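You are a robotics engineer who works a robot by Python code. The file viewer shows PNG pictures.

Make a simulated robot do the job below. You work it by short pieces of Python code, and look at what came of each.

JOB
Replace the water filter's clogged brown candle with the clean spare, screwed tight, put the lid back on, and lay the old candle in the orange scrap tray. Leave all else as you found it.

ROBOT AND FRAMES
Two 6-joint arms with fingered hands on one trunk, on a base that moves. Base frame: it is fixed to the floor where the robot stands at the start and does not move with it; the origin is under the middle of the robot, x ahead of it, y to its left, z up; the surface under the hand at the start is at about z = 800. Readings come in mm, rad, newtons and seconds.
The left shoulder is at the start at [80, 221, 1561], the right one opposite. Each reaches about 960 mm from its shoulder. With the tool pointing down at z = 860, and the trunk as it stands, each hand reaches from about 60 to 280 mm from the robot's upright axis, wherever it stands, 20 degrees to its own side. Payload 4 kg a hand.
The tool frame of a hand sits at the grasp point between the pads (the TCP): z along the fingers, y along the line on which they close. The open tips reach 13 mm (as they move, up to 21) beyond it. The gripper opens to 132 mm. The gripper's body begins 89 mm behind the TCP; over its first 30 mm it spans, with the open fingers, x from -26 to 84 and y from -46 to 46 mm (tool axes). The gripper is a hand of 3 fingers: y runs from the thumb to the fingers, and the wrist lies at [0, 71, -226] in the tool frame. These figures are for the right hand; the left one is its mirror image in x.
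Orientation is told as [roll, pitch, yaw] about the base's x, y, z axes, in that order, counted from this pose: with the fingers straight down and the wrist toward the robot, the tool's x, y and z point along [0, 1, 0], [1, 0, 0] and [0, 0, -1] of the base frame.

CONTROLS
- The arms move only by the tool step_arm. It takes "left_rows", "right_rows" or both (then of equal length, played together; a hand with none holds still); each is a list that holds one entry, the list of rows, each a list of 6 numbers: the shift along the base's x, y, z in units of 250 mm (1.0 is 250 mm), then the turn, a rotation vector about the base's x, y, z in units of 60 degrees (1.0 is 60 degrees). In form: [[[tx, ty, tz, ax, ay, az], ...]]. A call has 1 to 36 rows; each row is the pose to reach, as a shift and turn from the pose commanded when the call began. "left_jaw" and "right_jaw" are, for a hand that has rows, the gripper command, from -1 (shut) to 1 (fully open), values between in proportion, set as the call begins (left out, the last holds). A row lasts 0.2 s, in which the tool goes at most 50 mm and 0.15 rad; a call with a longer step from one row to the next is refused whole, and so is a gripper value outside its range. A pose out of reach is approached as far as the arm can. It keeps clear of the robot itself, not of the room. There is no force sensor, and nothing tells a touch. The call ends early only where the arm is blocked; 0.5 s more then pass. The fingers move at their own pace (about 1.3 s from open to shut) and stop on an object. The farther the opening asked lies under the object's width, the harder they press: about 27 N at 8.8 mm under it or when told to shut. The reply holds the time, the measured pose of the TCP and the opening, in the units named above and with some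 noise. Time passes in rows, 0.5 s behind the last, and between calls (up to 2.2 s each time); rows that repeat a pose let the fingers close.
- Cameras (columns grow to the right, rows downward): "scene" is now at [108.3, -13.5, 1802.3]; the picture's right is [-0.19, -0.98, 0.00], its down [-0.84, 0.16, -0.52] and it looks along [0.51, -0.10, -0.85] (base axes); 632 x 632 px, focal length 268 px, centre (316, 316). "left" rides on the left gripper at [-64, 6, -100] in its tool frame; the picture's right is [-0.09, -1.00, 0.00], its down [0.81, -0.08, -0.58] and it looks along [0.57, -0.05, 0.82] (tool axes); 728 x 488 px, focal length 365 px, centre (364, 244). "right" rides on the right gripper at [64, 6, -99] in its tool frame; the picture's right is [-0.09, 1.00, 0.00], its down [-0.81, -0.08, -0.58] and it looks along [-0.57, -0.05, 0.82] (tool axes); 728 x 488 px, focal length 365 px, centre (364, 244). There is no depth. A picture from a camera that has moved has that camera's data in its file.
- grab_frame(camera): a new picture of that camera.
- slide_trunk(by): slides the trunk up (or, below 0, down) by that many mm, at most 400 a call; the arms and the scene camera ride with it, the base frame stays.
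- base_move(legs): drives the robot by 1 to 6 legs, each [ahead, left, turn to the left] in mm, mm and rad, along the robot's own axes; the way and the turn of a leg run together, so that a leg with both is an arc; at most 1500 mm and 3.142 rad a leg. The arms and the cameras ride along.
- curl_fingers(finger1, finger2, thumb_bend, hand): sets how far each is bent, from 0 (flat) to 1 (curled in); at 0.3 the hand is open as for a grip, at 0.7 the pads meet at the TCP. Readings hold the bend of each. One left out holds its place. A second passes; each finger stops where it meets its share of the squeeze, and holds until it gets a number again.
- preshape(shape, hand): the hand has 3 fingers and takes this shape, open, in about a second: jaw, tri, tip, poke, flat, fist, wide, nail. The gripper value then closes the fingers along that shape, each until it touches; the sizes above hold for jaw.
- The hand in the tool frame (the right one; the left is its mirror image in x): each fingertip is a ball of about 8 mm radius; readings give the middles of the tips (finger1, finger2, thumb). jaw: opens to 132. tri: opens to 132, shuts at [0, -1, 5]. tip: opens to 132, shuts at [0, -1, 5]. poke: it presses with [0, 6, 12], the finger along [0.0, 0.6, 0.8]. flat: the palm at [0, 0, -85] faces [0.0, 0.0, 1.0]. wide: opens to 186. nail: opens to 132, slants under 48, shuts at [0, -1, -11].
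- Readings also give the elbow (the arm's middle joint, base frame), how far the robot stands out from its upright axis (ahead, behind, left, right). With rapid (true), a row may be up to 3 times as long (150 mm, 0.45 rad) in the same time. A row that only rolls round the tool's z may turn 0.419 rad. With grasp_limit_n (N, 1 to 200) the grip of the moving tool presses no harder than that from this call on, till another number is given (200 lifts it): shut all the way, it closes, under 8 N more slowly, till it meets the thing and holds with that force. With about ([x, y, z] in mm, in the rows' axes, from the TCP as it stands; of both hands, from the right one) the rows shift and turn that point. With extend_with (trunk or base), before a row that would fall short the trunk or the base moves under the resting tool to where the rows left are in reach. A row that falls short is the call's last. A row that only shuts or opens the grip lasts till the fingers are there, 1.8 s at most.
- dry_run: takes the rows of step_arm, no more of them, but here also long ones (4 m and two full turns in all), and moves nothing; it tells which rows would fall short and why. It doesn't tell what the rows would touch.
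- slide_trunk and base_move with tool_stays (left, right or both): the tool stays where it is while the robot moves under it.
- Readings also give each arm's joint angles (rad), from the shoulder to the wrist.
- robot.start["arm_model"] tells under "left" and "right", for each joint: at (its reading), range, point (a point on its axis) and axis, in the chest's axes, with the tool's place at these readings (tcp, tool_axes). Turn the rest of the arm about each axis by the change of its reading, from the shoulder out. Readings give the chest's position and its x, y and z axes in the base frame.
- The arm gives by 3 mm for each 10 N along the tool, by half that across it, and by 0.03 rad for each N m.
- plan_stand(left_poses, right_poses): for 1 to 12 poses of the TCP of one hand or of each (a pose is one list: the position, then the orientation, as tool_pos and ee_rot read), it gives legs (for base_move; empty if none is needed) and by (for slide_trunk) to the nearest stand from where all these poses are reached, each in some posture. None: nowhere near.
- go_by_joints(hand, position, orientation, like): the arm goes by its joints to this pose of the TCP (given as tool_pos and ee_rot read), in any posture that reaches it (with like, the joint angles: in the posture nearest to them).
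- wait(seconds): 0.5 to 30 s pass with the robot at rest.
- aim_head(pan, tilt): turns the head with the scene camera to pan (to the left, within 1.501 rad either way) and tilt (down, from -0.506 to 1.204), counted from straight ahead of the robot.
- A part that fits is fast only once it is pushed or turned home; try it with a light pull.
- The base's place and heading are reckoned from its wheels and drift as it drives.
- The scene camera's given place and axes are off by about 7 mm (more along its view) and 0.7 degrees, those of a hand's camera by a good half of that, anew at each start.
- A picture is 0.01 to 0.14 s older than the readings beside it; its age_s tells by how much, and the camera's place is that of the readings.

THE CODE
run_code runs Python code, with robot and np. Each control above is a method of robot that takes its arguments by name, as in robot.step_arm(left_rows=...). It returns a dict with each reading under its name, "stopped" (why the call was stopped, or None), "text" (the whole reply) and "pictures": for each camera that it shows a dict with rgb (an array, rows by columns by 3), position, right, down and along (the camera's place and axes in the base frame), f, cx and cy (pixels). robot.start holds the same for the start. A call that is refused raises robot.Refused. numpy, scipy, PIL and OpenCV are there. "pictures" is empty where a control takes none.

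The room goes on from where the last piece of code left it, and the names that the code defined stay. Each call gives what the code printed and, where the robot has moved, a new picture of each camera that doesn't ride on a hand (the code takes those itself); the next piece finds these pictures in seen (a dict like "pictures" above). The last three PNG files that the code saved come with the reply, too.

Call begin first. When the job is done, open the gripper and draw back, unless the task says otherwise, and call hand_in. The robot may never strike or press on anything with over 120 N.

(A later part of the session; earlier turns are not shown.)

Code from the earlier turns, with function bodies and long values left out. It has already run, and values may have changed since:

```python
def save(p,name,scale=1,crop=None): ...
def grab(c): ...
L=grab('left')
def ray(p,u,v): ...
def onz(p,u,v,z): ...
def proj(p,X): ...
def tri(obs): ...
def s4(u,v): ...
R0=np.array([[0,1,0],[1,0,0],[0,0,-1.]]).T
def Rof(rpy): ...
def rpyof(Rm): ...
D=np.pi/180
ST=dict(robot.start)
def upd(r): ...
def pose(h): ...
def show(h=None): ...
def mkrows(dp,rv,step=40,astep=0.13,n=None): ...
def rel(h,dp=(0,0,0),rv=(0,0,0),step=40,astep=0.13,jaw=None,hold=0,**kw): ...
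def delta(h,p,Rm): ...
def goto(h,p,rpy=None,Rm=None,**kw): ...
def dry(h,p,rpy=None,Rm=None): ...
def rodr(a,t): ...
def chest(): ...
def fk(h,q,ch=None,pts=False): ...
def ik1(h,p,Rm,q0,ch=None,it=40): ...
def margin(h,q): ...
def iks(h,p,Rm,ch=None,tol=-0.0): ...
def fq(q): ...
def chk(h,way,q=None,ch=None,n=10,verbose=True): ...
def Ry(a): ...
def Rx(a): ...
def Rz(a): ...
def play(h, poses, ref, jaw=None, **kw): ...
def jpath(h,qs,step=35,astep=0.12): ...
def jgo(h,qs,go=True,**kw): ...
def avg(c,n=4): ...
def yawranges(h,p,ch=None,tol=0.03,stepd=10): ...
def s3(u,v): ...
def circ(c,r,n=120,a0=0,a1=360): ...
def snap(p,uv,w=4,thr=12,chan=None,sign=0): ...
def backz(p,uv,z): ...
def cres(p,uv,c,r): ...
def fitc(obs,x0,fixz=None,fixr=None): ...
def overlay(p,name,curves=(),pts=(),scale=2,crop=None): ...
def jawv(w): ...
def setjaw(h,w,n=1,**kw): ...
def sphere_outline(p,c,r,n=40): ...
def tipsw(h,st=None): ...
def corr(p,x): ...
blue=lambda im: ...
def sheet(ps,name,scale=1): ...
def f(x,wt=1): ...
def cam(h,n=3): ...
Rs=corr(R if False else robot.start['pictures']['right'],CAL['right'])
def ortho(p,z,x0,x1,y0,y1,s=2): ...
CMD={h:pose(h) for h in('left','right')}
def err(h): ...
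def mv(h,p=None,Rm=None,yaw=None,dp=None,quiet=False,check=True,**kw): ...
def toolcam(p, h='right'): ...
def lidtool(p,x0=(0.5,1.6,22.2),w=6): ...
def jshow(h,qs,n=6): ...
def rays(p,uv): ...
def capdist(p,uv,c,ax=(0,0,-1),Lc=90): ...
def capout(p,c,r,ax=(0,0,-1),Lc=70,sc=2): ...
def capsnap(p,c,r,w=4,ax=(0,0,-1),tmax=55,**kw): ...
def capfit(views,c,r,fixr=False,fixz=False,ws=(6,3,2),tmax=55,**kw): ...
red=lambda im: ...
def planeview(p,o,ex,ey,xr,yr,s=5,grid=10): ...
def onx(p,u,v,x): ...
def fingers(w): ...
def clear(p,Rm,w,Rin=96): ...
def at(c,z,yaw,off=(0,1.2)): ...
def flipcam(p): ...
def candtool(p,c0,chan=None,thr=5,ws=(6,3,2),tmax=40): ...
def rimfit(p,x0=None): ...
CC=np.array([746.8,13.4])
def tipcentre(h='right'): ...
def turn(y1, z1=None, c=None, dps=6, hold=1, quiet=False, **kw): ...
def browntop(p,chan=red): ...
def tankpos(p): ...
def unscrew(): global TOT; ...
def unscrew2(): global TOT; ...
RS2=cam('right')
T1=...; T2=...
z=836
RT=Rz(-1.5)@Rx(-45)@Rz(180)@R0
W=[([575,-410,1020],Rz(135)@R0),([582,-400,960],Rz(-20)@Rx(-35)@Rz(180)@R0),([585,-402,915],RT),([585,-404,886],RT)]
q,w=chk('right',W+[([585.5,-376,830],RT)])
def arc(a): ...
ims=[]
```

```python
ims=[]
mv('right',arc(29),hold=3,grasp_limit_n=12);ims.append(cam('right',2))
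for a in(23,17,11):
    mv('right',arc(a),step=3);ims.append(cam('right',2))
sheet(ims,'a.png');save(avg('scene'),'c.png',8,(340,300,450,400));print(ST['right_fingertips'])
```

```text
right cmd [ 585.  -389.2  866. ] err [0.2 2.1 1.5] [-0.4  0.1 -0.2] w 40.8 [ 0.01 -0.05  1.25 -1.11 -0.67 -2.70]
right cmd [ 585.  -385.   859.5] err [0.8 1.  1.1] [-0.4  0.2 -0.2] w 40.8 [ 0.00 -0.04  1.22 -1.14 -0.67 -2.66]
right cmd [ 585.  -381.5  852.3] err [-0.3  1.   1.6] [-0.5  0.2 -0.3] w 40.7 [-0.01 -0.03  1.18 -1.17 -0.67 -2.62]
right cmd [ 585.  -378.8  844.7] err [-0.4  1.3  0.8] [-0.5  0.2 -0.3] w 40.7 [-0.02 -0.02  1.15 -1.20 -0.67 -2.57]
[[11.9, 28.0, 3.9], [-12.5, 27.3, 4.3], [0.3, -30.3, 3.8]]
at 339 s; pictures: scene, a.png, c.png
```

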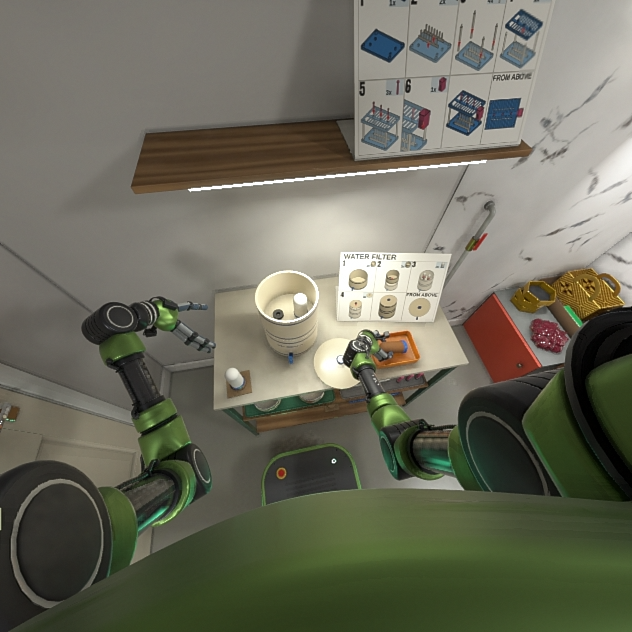

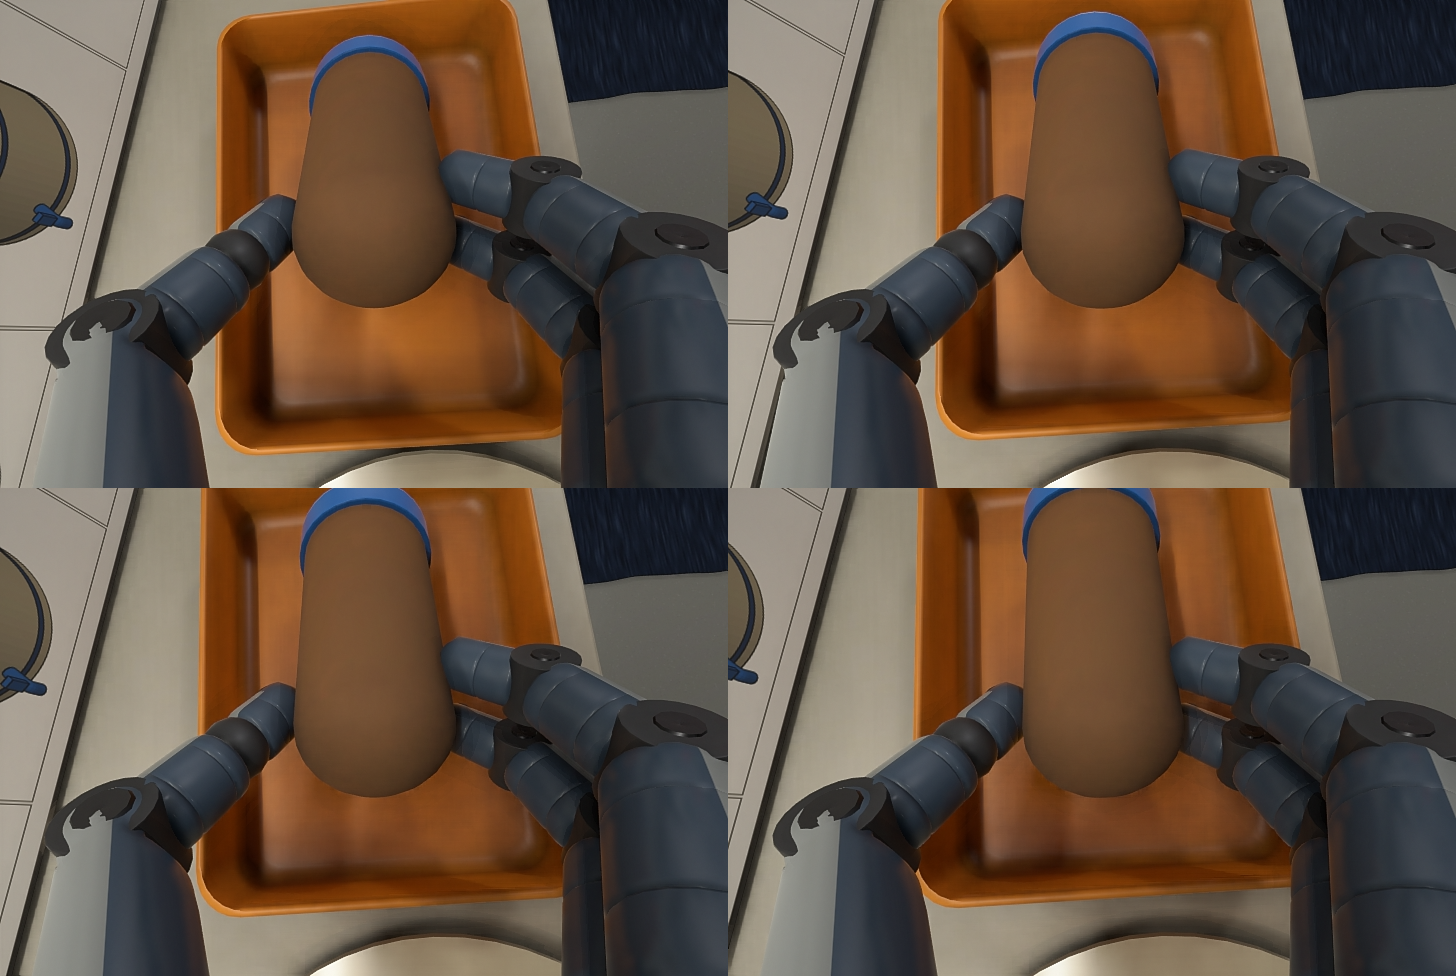

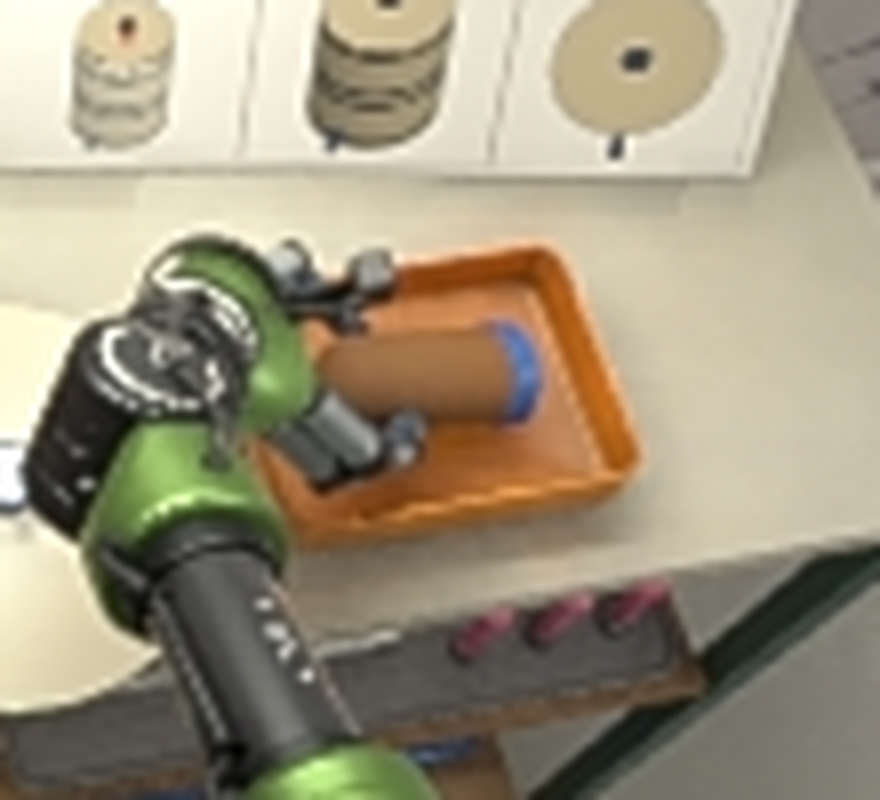

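```python
ims=[]
for y,z in((-375,837),(-373,831),(-372.5,828.5)):
    mv('right',[585,y,z],step=3);ims.append(cam('right',2))
sheet(ims,'a.png');save(avg('scene'),'c.png',8,(340,300,450,400));print(ST['right_fingertips'])
```

```text
right cmd [ 585. -375.  837.] err [-0.5  1.1  1.5] [-0.4  0.1 -0.4] w 40.7 [-0.03 -0.00  1.10 -1.23 -0.67 -2.52]
right cmd [ 585. -373.  831.] err [0.  1.4 2. ] [-0.6  0.1 -0.1] w 40.8 [-0.04  0.01  1.07 -1.26 -0.67 -2.48]
right cmd [ 585.  -372.5  828.5] err [0.1 1.5 1.2] [-0.6  0.1 -0.1] w 40.8 [-0.04  0.02  1.05 -1.27 -0.66 -2.47]
[[11.9, 28.0, 3.9], [-12.5, 27.3, 4.3], [0.3, -30.3, 3.8]]
at 341 s; pictures: scene, a.png, c.png
```

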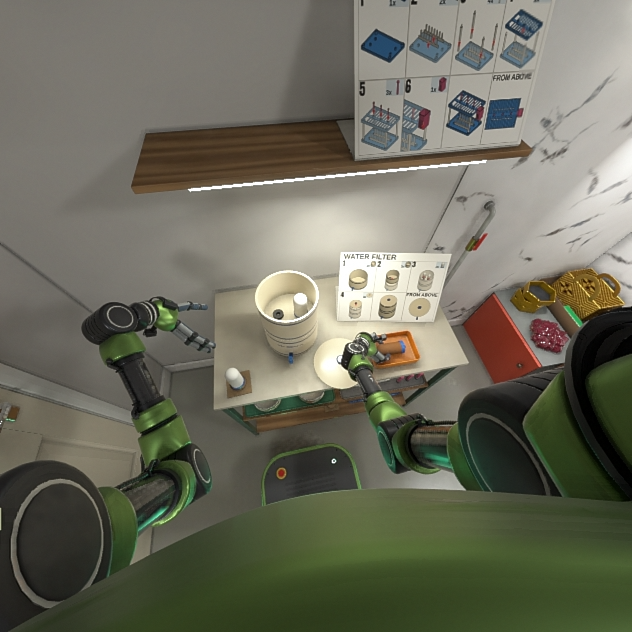

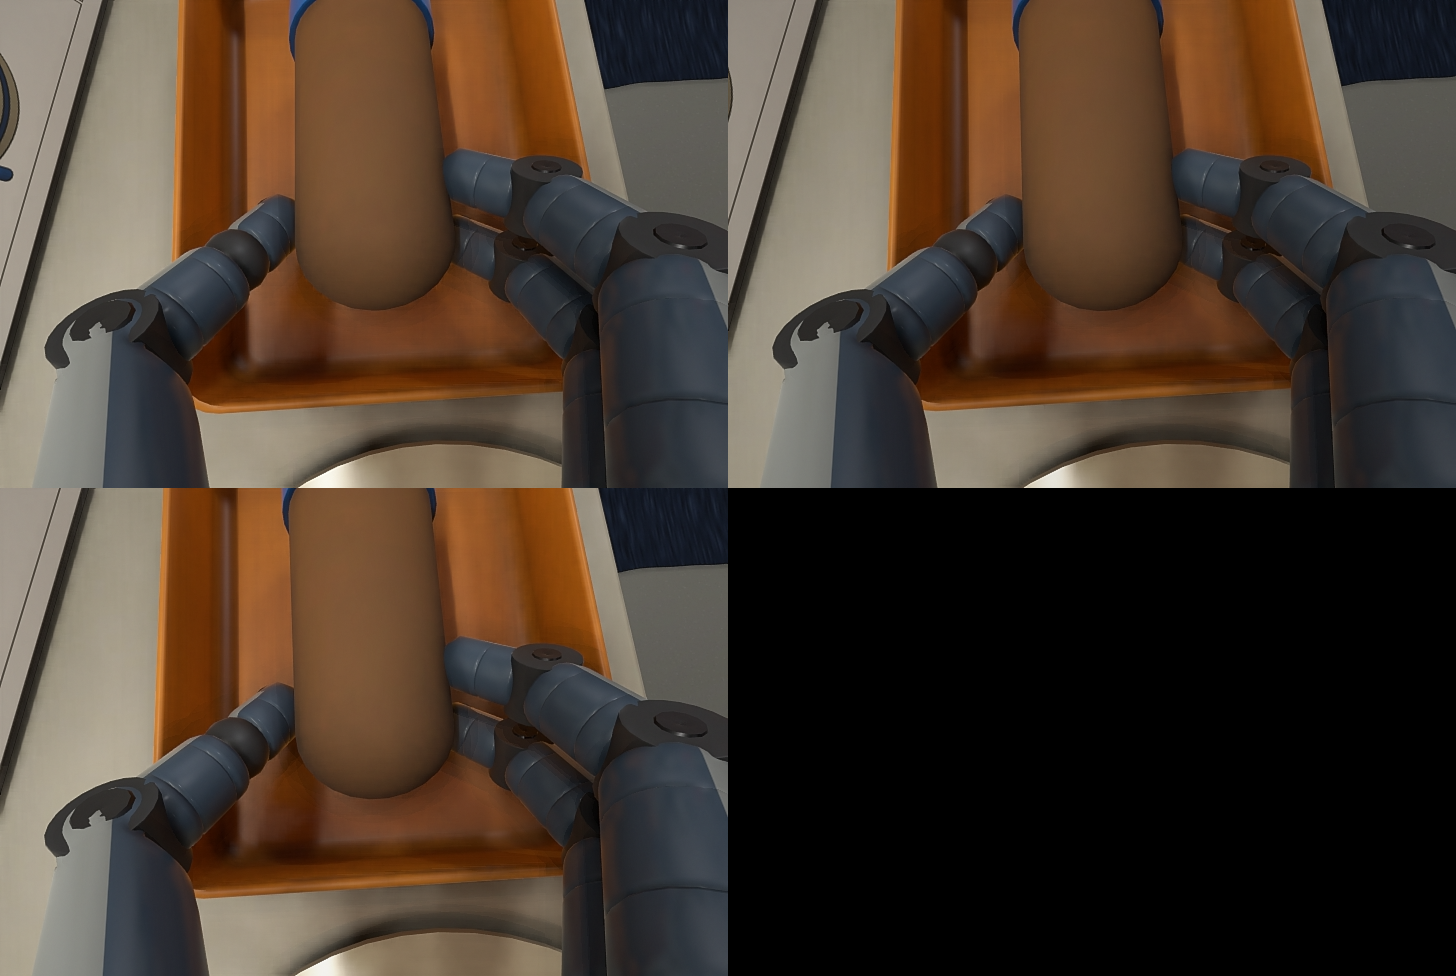

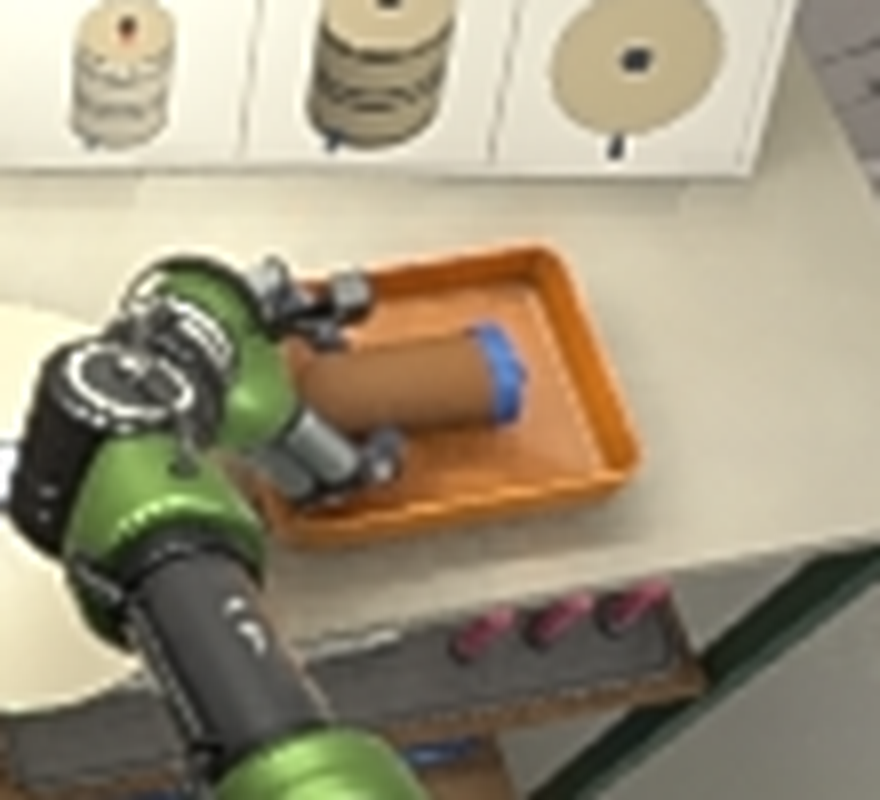

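```python
setjaw('right',52,4);print(ST['right_width']);a=cam('right',2)
mv('right',[585,-362,860],step=6);b=cam('right',2)
mv('right',[585,-362,900],step=15,hold=2);c=cam('right',2)
sheet([a,b,c],'a.png');save(avg('scene'),'c.png',8,(340,300,450,400))
```

```text
51.2
right cmd [ 585. -362.  860.] err [1.9 0.9 1.3] [-0.1  0.1 -0.3] w 51.2 [-0.07 -0.04  1.22 -1.14 -0.72 -2.62]
right cmd [ 585. -362.  900.] err [0.3 0.8 0.5] [-0.1  0.1 -0.3] w 51.2 [-0.07 -0.09  1.40 -1.01 -0.79 -2.79]
at 345 s; pictures: scene, a.png, c.png
```

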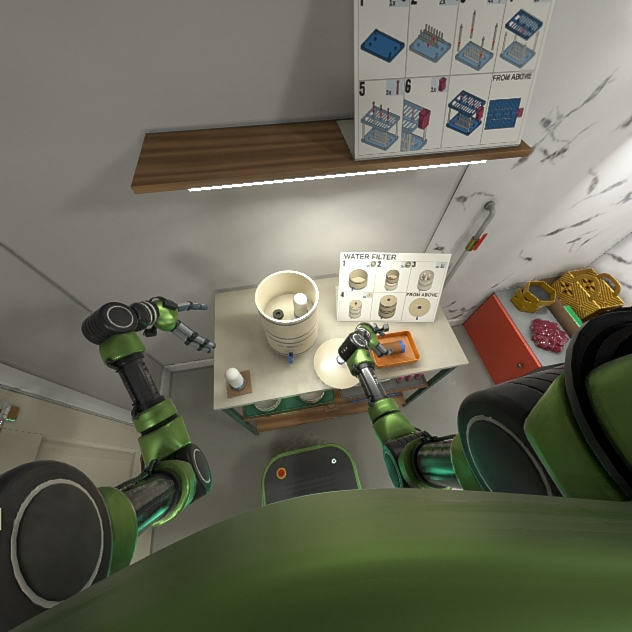

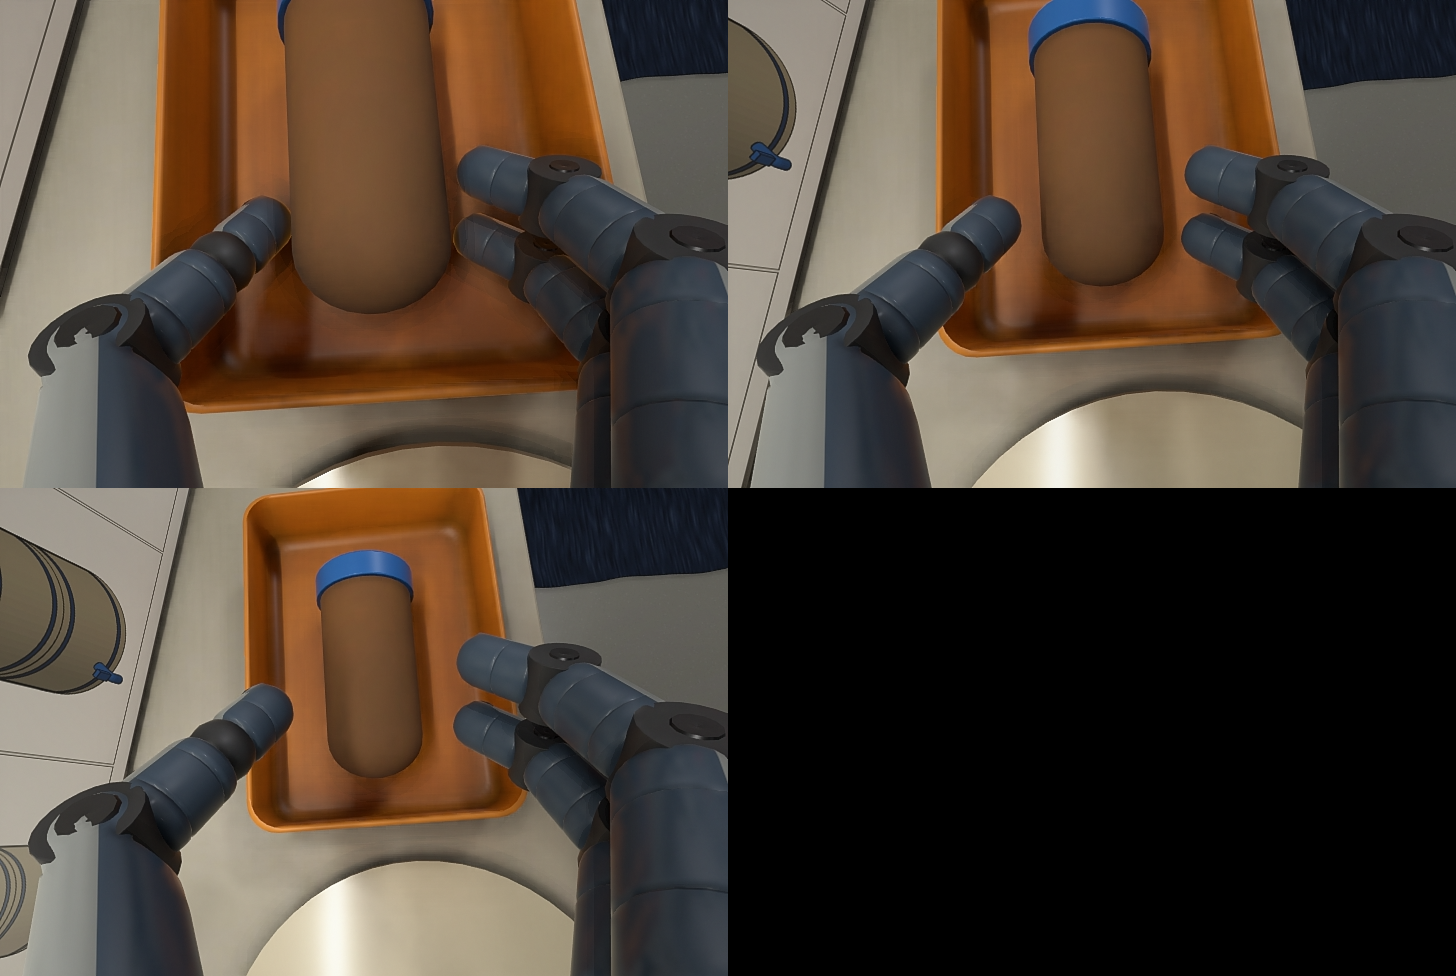

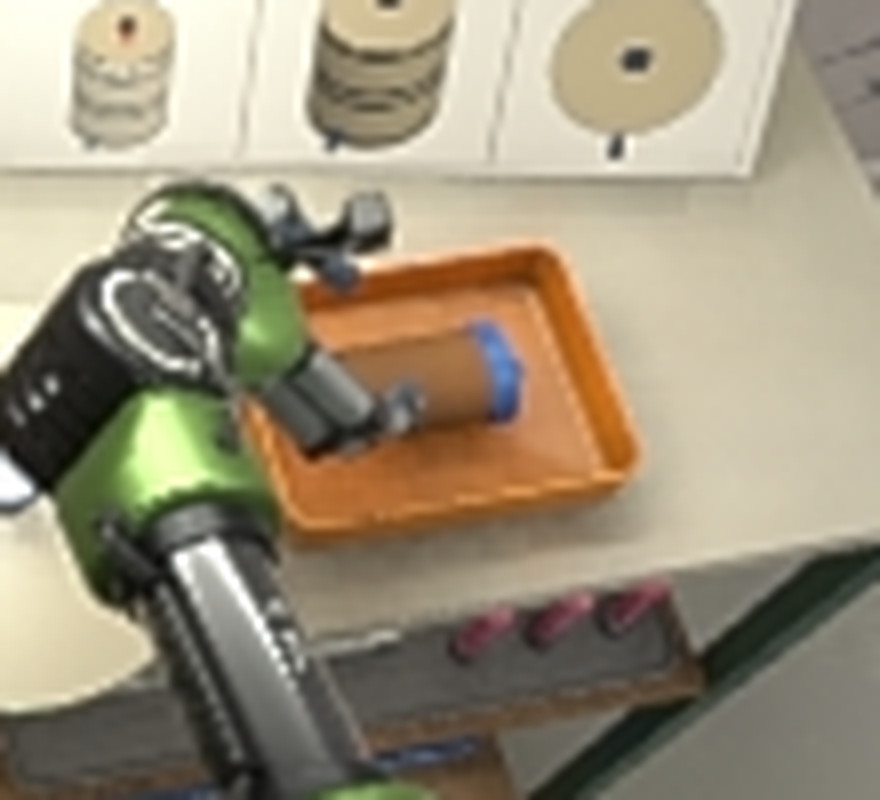

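```python
print('left wall',onz(L,520/1.5,330/1.5,0),onz(L,880/1.5,360/1.5,0))
W=[([585,-350,960],Rz(-20)@Rx(-30)@Rz(180)@R0),([590,-300,1060],Rz(145)@R0),([620,-200,1160],Rz(160)@R0),at(CC,1150,175)]
q,w=chk('right',W)
if w>0:
    for p,Rm in W: mv('right',p,Rm,step=35,grasp_limit_n=200)
    mv('right',hold=1,jaw=jawv(58))
    mv('right',*at(CC,1100,175),step=20,hold=2);H1=cam('right')
    mv('right',*at(CC,1050,175),step=10,hold=2);H2=cam('right')
    save(H1,'a.png',2);save(H2,'b.png',8,(300,70,440,210))
```

```text
left wall [636.9 849.7   0. ] [-230.8  854.6    0. ]
[ 585. -350.  960.] True [-0.00 -0.04  1.63 -0.71 -1.10 -2.81] min margin 0.18 j6
[ 590. -300. 1060.] True [ 0.11 -0.06  2.04 -0.32 -1.36 -2.68] min margin 0.19 j6
[ 620. -200. 1160.] True [-0.12  0.11  2.16 -0.30 -1.63 -2.79] min margin 0.22 j6
[ 748.   13. 1150.] True [-0.46  0.52  1.51 -0.34 -1.42 -2.65] min margin 0.23 j6
right cmd [ 585. -350.  960.] err [1.2 1.9 2.1] [ 0.  -0.1 -0.2] w 51.2 [-0.01 -0.05  1.65 -0.71 -1.11 -2.81]
right cmd [ 590. -300. 1060.] err [ 1.1  0.  -0.8] [-0.   0.1 -0.3] w 51.2 [ 0.11 -0.07  2.05 -0.32 -1.36 -2.67]
right cmd [ 620. -200. 1160.] err [ 0.4 -0.9 -0.4] [-0.1  0.2 -0.4] w 51.2 [-0.13  0.11  2.17 -0.30 -1.64 -2.78]
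right cmd [ 748.    13.3 1150. ] err [-1.9  1.6  2.1] [-0.2  0.  -0.4] w 51.2 [-0.47  0.51  1.54 -0.35 -1.45 -2.65]
right cmd [ 748.    13.3 1150. ] err [-1.9  1.2  1.8] [-0.   0.1 -0.4] w 57.0 [-0.47  0.51  1.55 -0.35 -1.45 -2.65]
right cmd [ 748.    13.3 1100. ] err [-0.4 -0.8  1.3] [-0.   0.2 -0.4] w 57.0 [-0.46  0.47  1.46 -0.36 -1.32 -2.61]
right cmd [ 748.    13.3 1050. ] err [ 0.6 -0.4  2.1] [-0.   0.1 -0.4] w 57.0 [-0.46  0.45  1.34 -0.37 -1.20 -2.56]
at 356 s; pictures: scene, a.png, b.png
```

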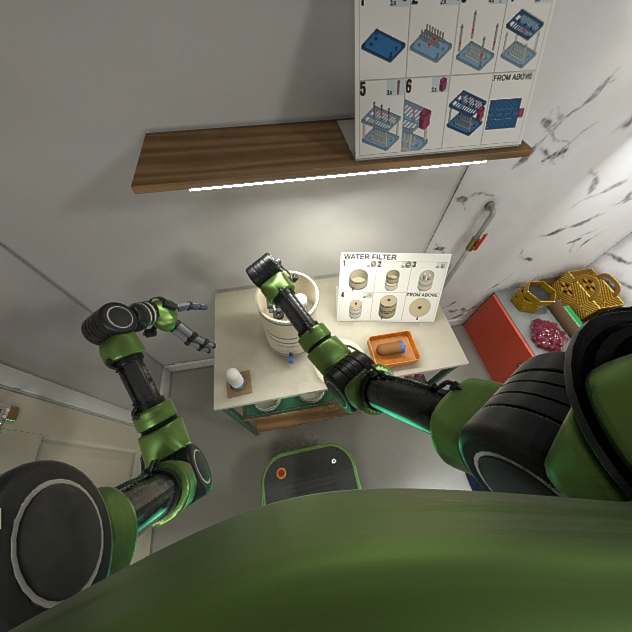

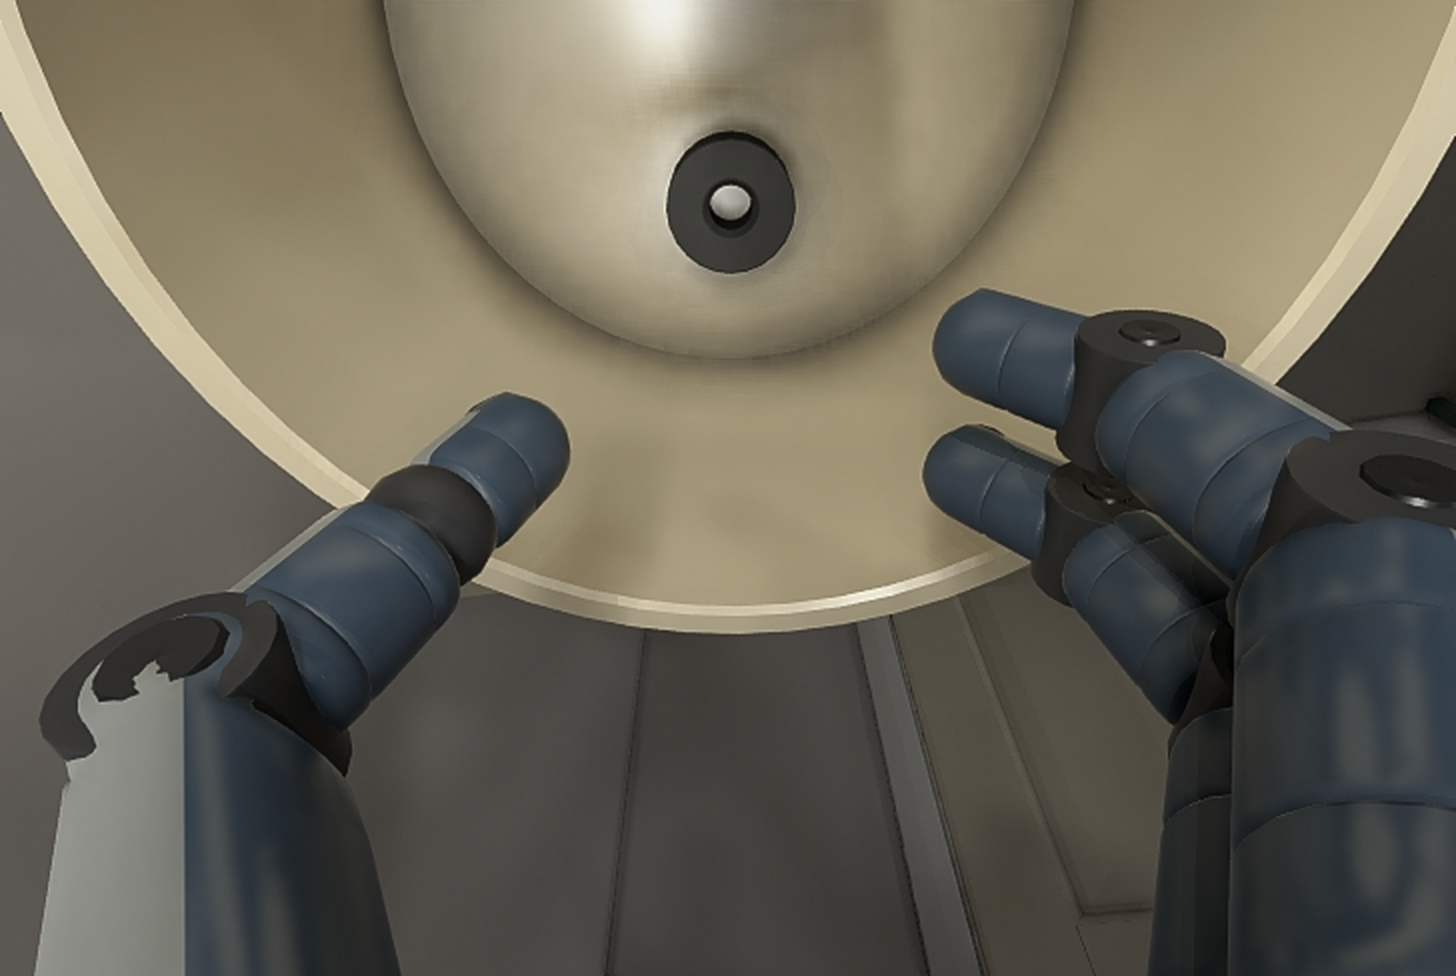

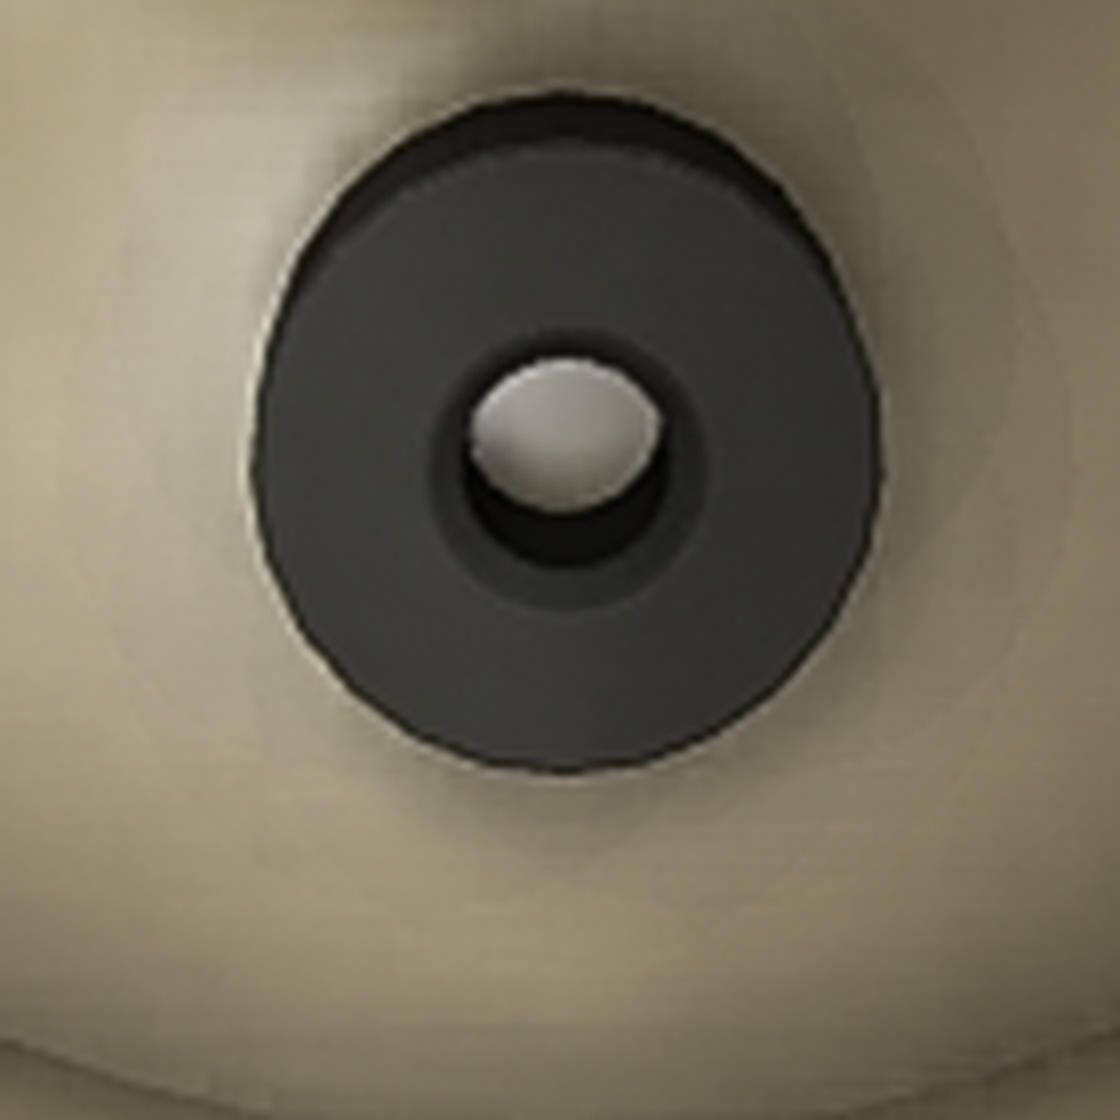

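```python
print(tri([(H2,371,128.7),(H1,365.3,103.8),(RS2,347.5,39)]))
for p,uv in((H2,(371,128.7)),(H1,(365.3,103.8))):
    print(onz(p,*uv,963.5), 'tool',onz(toolcam(p),*uv,p['st']['right_tool_pos'][2]-963.5))
print('r',onz(H2,300+428/8,128.7,963.5)-onz(H2,300+710/8,128.7,963.5),onz(H2,300+255/8,128.7,963.5)-onz(H2,300+882/8,128.7,963.5))
LOBS=CMD['left']
mv('right',*at(CC,1150,175),step=25)
WL=[([600,440,1100],Rx(-35)@Rz(-160)@R0)]
q,w=chk('left',WL);X,RR,P,A=fk('left',q,pts=True);print(P[4],P[2])
WR=[([640,60,1160],Rz(180)@R0),([568,190,1100],Rz(185)@R0),([568,200,980],Rz(185)@R0),([568,200,900],Rz(185)@R0)]
qq=None
for w_ in WR:
    qq,m=chk('right',[w_],q=qq);X,RR,P,A=fk('right',qq,pts=True);print('   wrist',P[4],'elbow',P[2])
```

```text
(array([747. ,  11.7, 968. ]), [array([-0. , -0.1]), array([ 1.2, -0.3]), array([-1. ,  0.2])])
[747.1  13.1 963.5] tool [ 0.5  1.7 88.6]
[747.9  12.8 963.5] tool [  0.8  -0.7 137.8]
r [17.4 -3.3  0. ] [38.6 -7.2  0. ]
right cmd [ 748.    13.3 1150. ] err [-0.8  0.6  0.3] [-0.   0.1 -0.4] w 57.2 [-0.46  0.52  1.54 -0.35 -1.44 -2.65]
[ 600.  440. 1100.] True [ 0.76  0.28  1.65  0.65 -1.60 -3.22] min margin -0.21 j6
[ 533.7  549.7 1298.7] [ 292.9  319.7 1212. ]
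[ 640.   60. 1160.] True [-0.64  0.36  1.81 -0.39 -1.58 -2.63] min margin 0.35 j6
   wrist [ 569.3   60.  1385.7] elbow [ 324.9 -120.3 1224. ]
[ 568.  190. 1100.] True [-0.92  0.39  1.58 -0.50 -1.47 -2.38] min margin 0.40 j6
   wrist [ 497.6  183.9 1325.7] elbow [ 297.6  -78.8 1228.9]
[568. 200. 980.] True [-0.93  0.37  1.25 -0.55 -1.17 -2.20] min margin 0.57 j5
   wrist [ 497.6  193.9 1205.7] elbow [ 292.7  -81.8 1226.1]
[568. 200. 900.] True [-0.93  0.42  0.93 -0.63 -0.95 -2.03] min margin 0.82 j6
   wrist [ 497.6  193.9 1125.7] elbow [ 303.1  -67.8 1235.6]
at 357 s; pictures: scene
```

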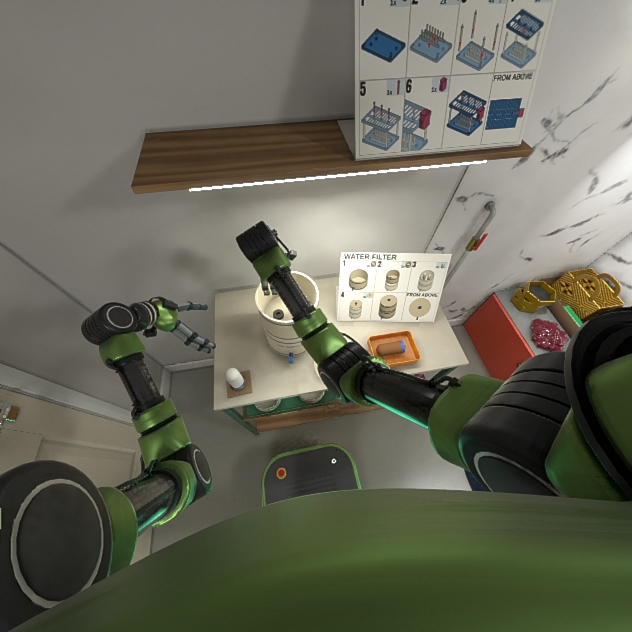

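```python
WL=[([610,420,1080],Rx(-30)@Rz(-135)@R0)]
q,w=chk('left',WL);X,RR,P,A=fk('left',q,pts=True);print(P[4],P[2])
if w>0:
    mv('left',*WL[0])
    mv('right',[640,60,1160],yaw=180)
    mv('right',[560,130,1060],yaw=180,hold=2,jaw=jawv(66));P1=cam('right')
    mv('right',[568,200,990],yaw=180,hold=2,step=25);P2=cam('right')
    sheet([P1,P2,avg('left')],'a.png')
```

```text
[ 610.  420. 1080.] True [ 0.63  0.24  1.72  0.26 -1.56 -2.80] min margin 0.09 j6
[ 560.1  489.6 1300.4] [ 292.2  295.6 1205.9]
left cmd [ 610.  420. 1080.] err [ 1.4  1.1 -0.5] [ 0.1 -0.1  0.3] w 131.7 [ 0.63  0.23  1.74  0.26 -1.57 -2.80]
right cmd [ 640.   60. 1160.] err [ 0.8  0.2 -2.4] [ 0.   0.1 -0.2] w 57.2 [-0.64  0.35  1.82 -0.39 -1.58 -2.62]
right cmd [ 560.  130. 1060.] err [ 0.9  0.3 -1. ] [ 0.1  0.2 -0.3] w 65.7 [-0.87  0.23  1.69 -0.52 -1.45 -2.33]
right cmd [568. 200. 990.] err [ 0.3  1.5 -0.8] [-0.1  0.2 -0.1] w 65.7 [-0.95  0.38  1.27 -0.58 -1.25 -2.12]
at 363 s; pictures: scene, a.png
```

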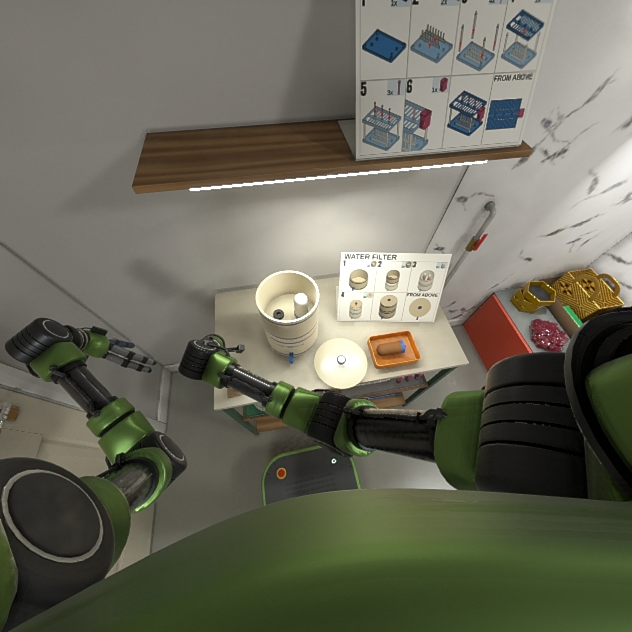

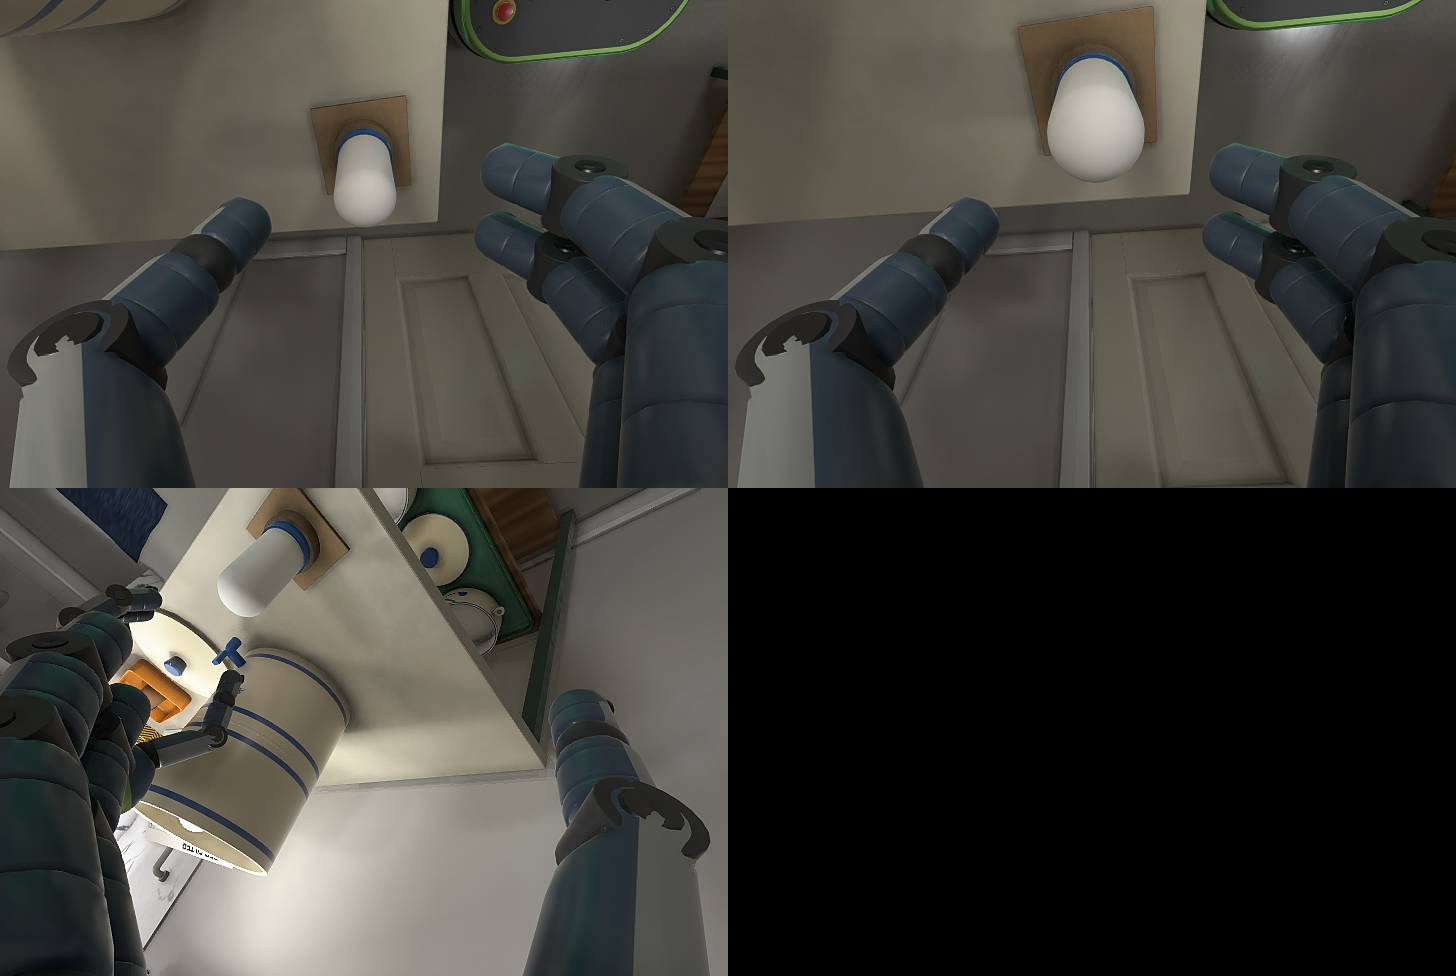

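```python
X,e=tri([(P1,365,196),(P2,1096-728,132)]);print(X,e)
lum=lambda im:im.mean(2)
xs,e,U=capfit([P1,P2],X,24,chan=lum,thr=5,tmax=3);print(xs,e)
for p in(P1,P2): print(capfit([p],xs[:3],24,fixr=True,chan=lum,thr=5,tmax=3)[:2])
overlay(P2,'a.png',[circ([*xs[:2],xs[2]-73],26),circ([*xs[:2],xs[2]-85],26)],[U[1]],scale=5,crop=(270,0,470,200))
overlay(P1,'b.png',[circ([*xs[:2],xs[2]-73],26),circ([*xs[:2],xs[2]-85],26)],[U[0]],scale=6,crop=(290,80,440,240))
```

```text
[567.6 202.9 901.1] [array([0.7, 0. ]), array([-1.1, -0.1])]
[567.5 206.8 891.9  25.8] 0.19930792811763887
(array([568. , 201.6, 903.4,  24. ]), np.float64(0.1188716449037095))
(array([567.2, 202.4, 905.8,  24. ]), np.float64(0.10685770600819566))
at 363 s; pictures: a.png, b.png
```

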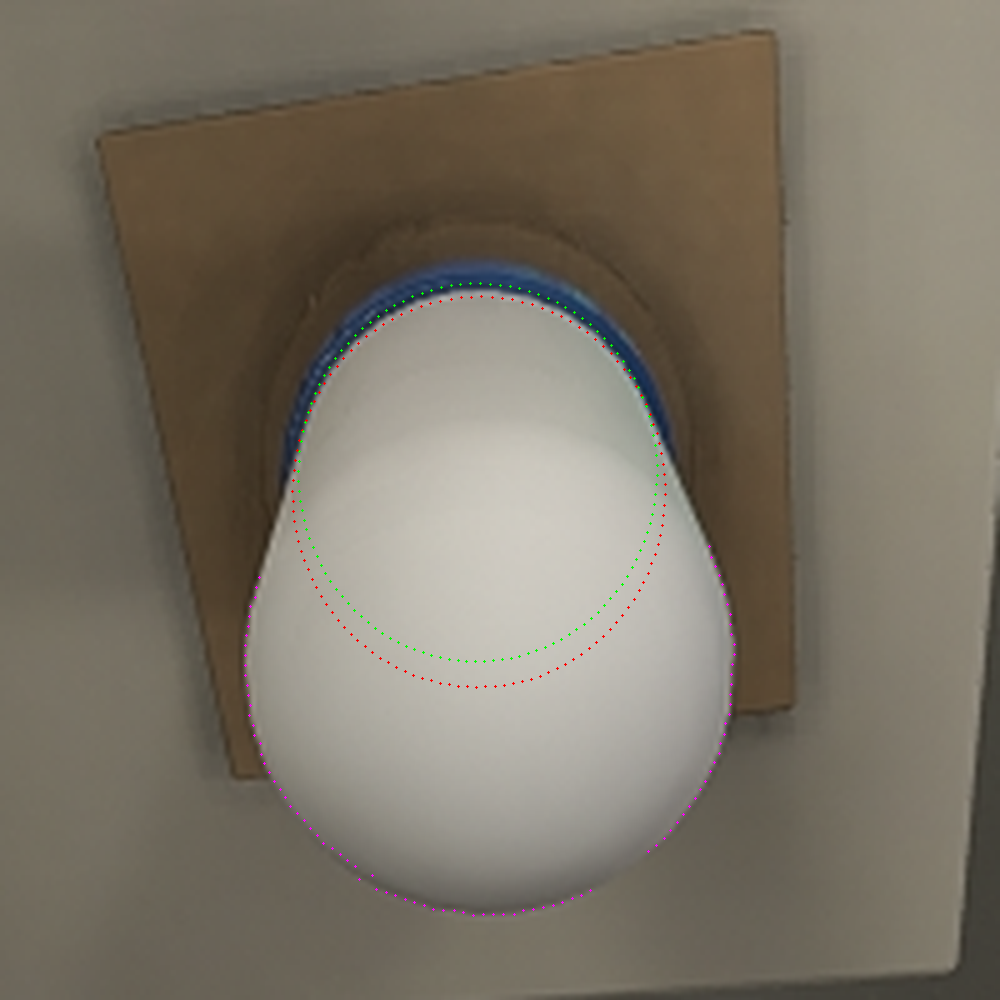

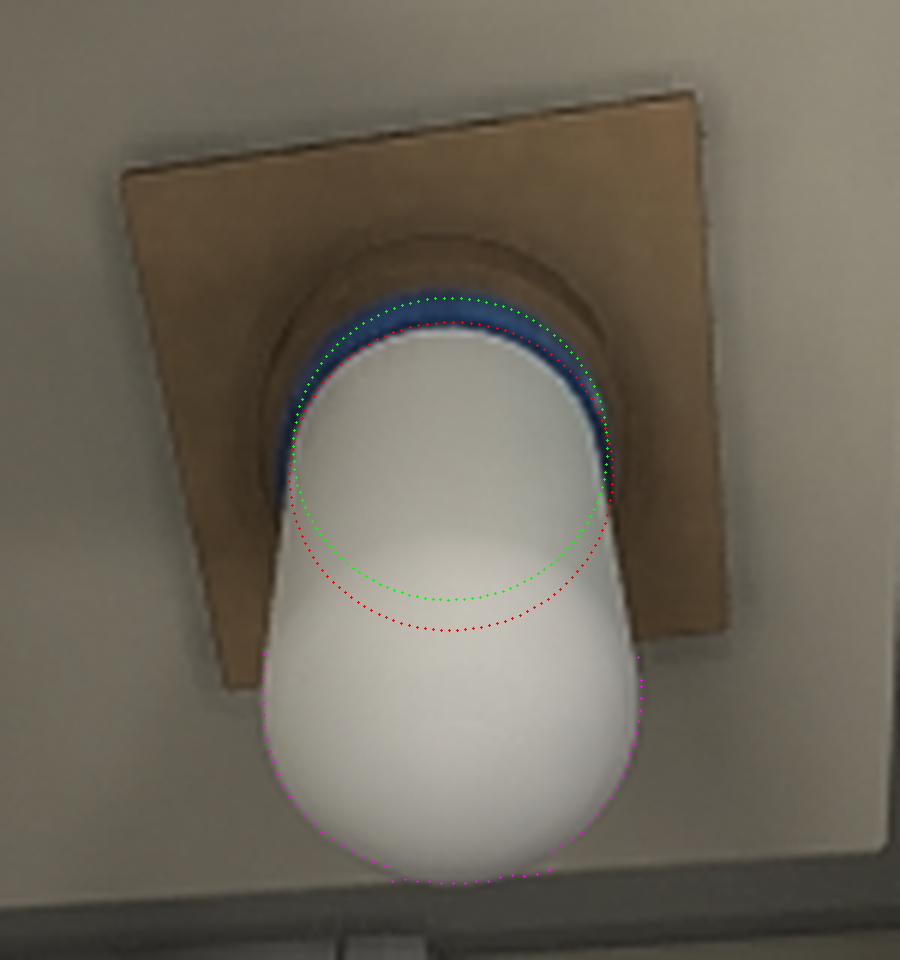

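```python
CS=np.array([567.,201.7])
mv('right',*at(CS,945,180),step=15,hold=2);p=cam('right');c,e,u=candtool(p,[0.3,1.2,41],lum,tmax=1);print(c,e)
mv('right',*at(CS,902,180),step=10,hold=2);p=cam('right');c,e,u=candtool(p,[c[0],c[1],c[2]-43],lum,tmax=1);print(c,e)
overlay(p,'a.png',[],[u],scale=2)
```

```text
right cmd [568.2 201.7 945. ] err [0.6 0.9 0.1] [ 0.1  0.2 -0.4] w 65.7 [-0.95  0.40  1.11 -0.61 -1.14 -2.03]
[-0.8  0.7 40.2] 0.1
right cmd [568.2 201.7 902. ] err [ 1.3 -0.9  0. ] [ 0.1  0.2 -0.3] w 65.7 [-0.95  0.43  0.93 -0.66 -1.02 -1.93]
[-0.9  1.1 -1.8] 0.16
at 366 s; pictures: scene, a.png
```

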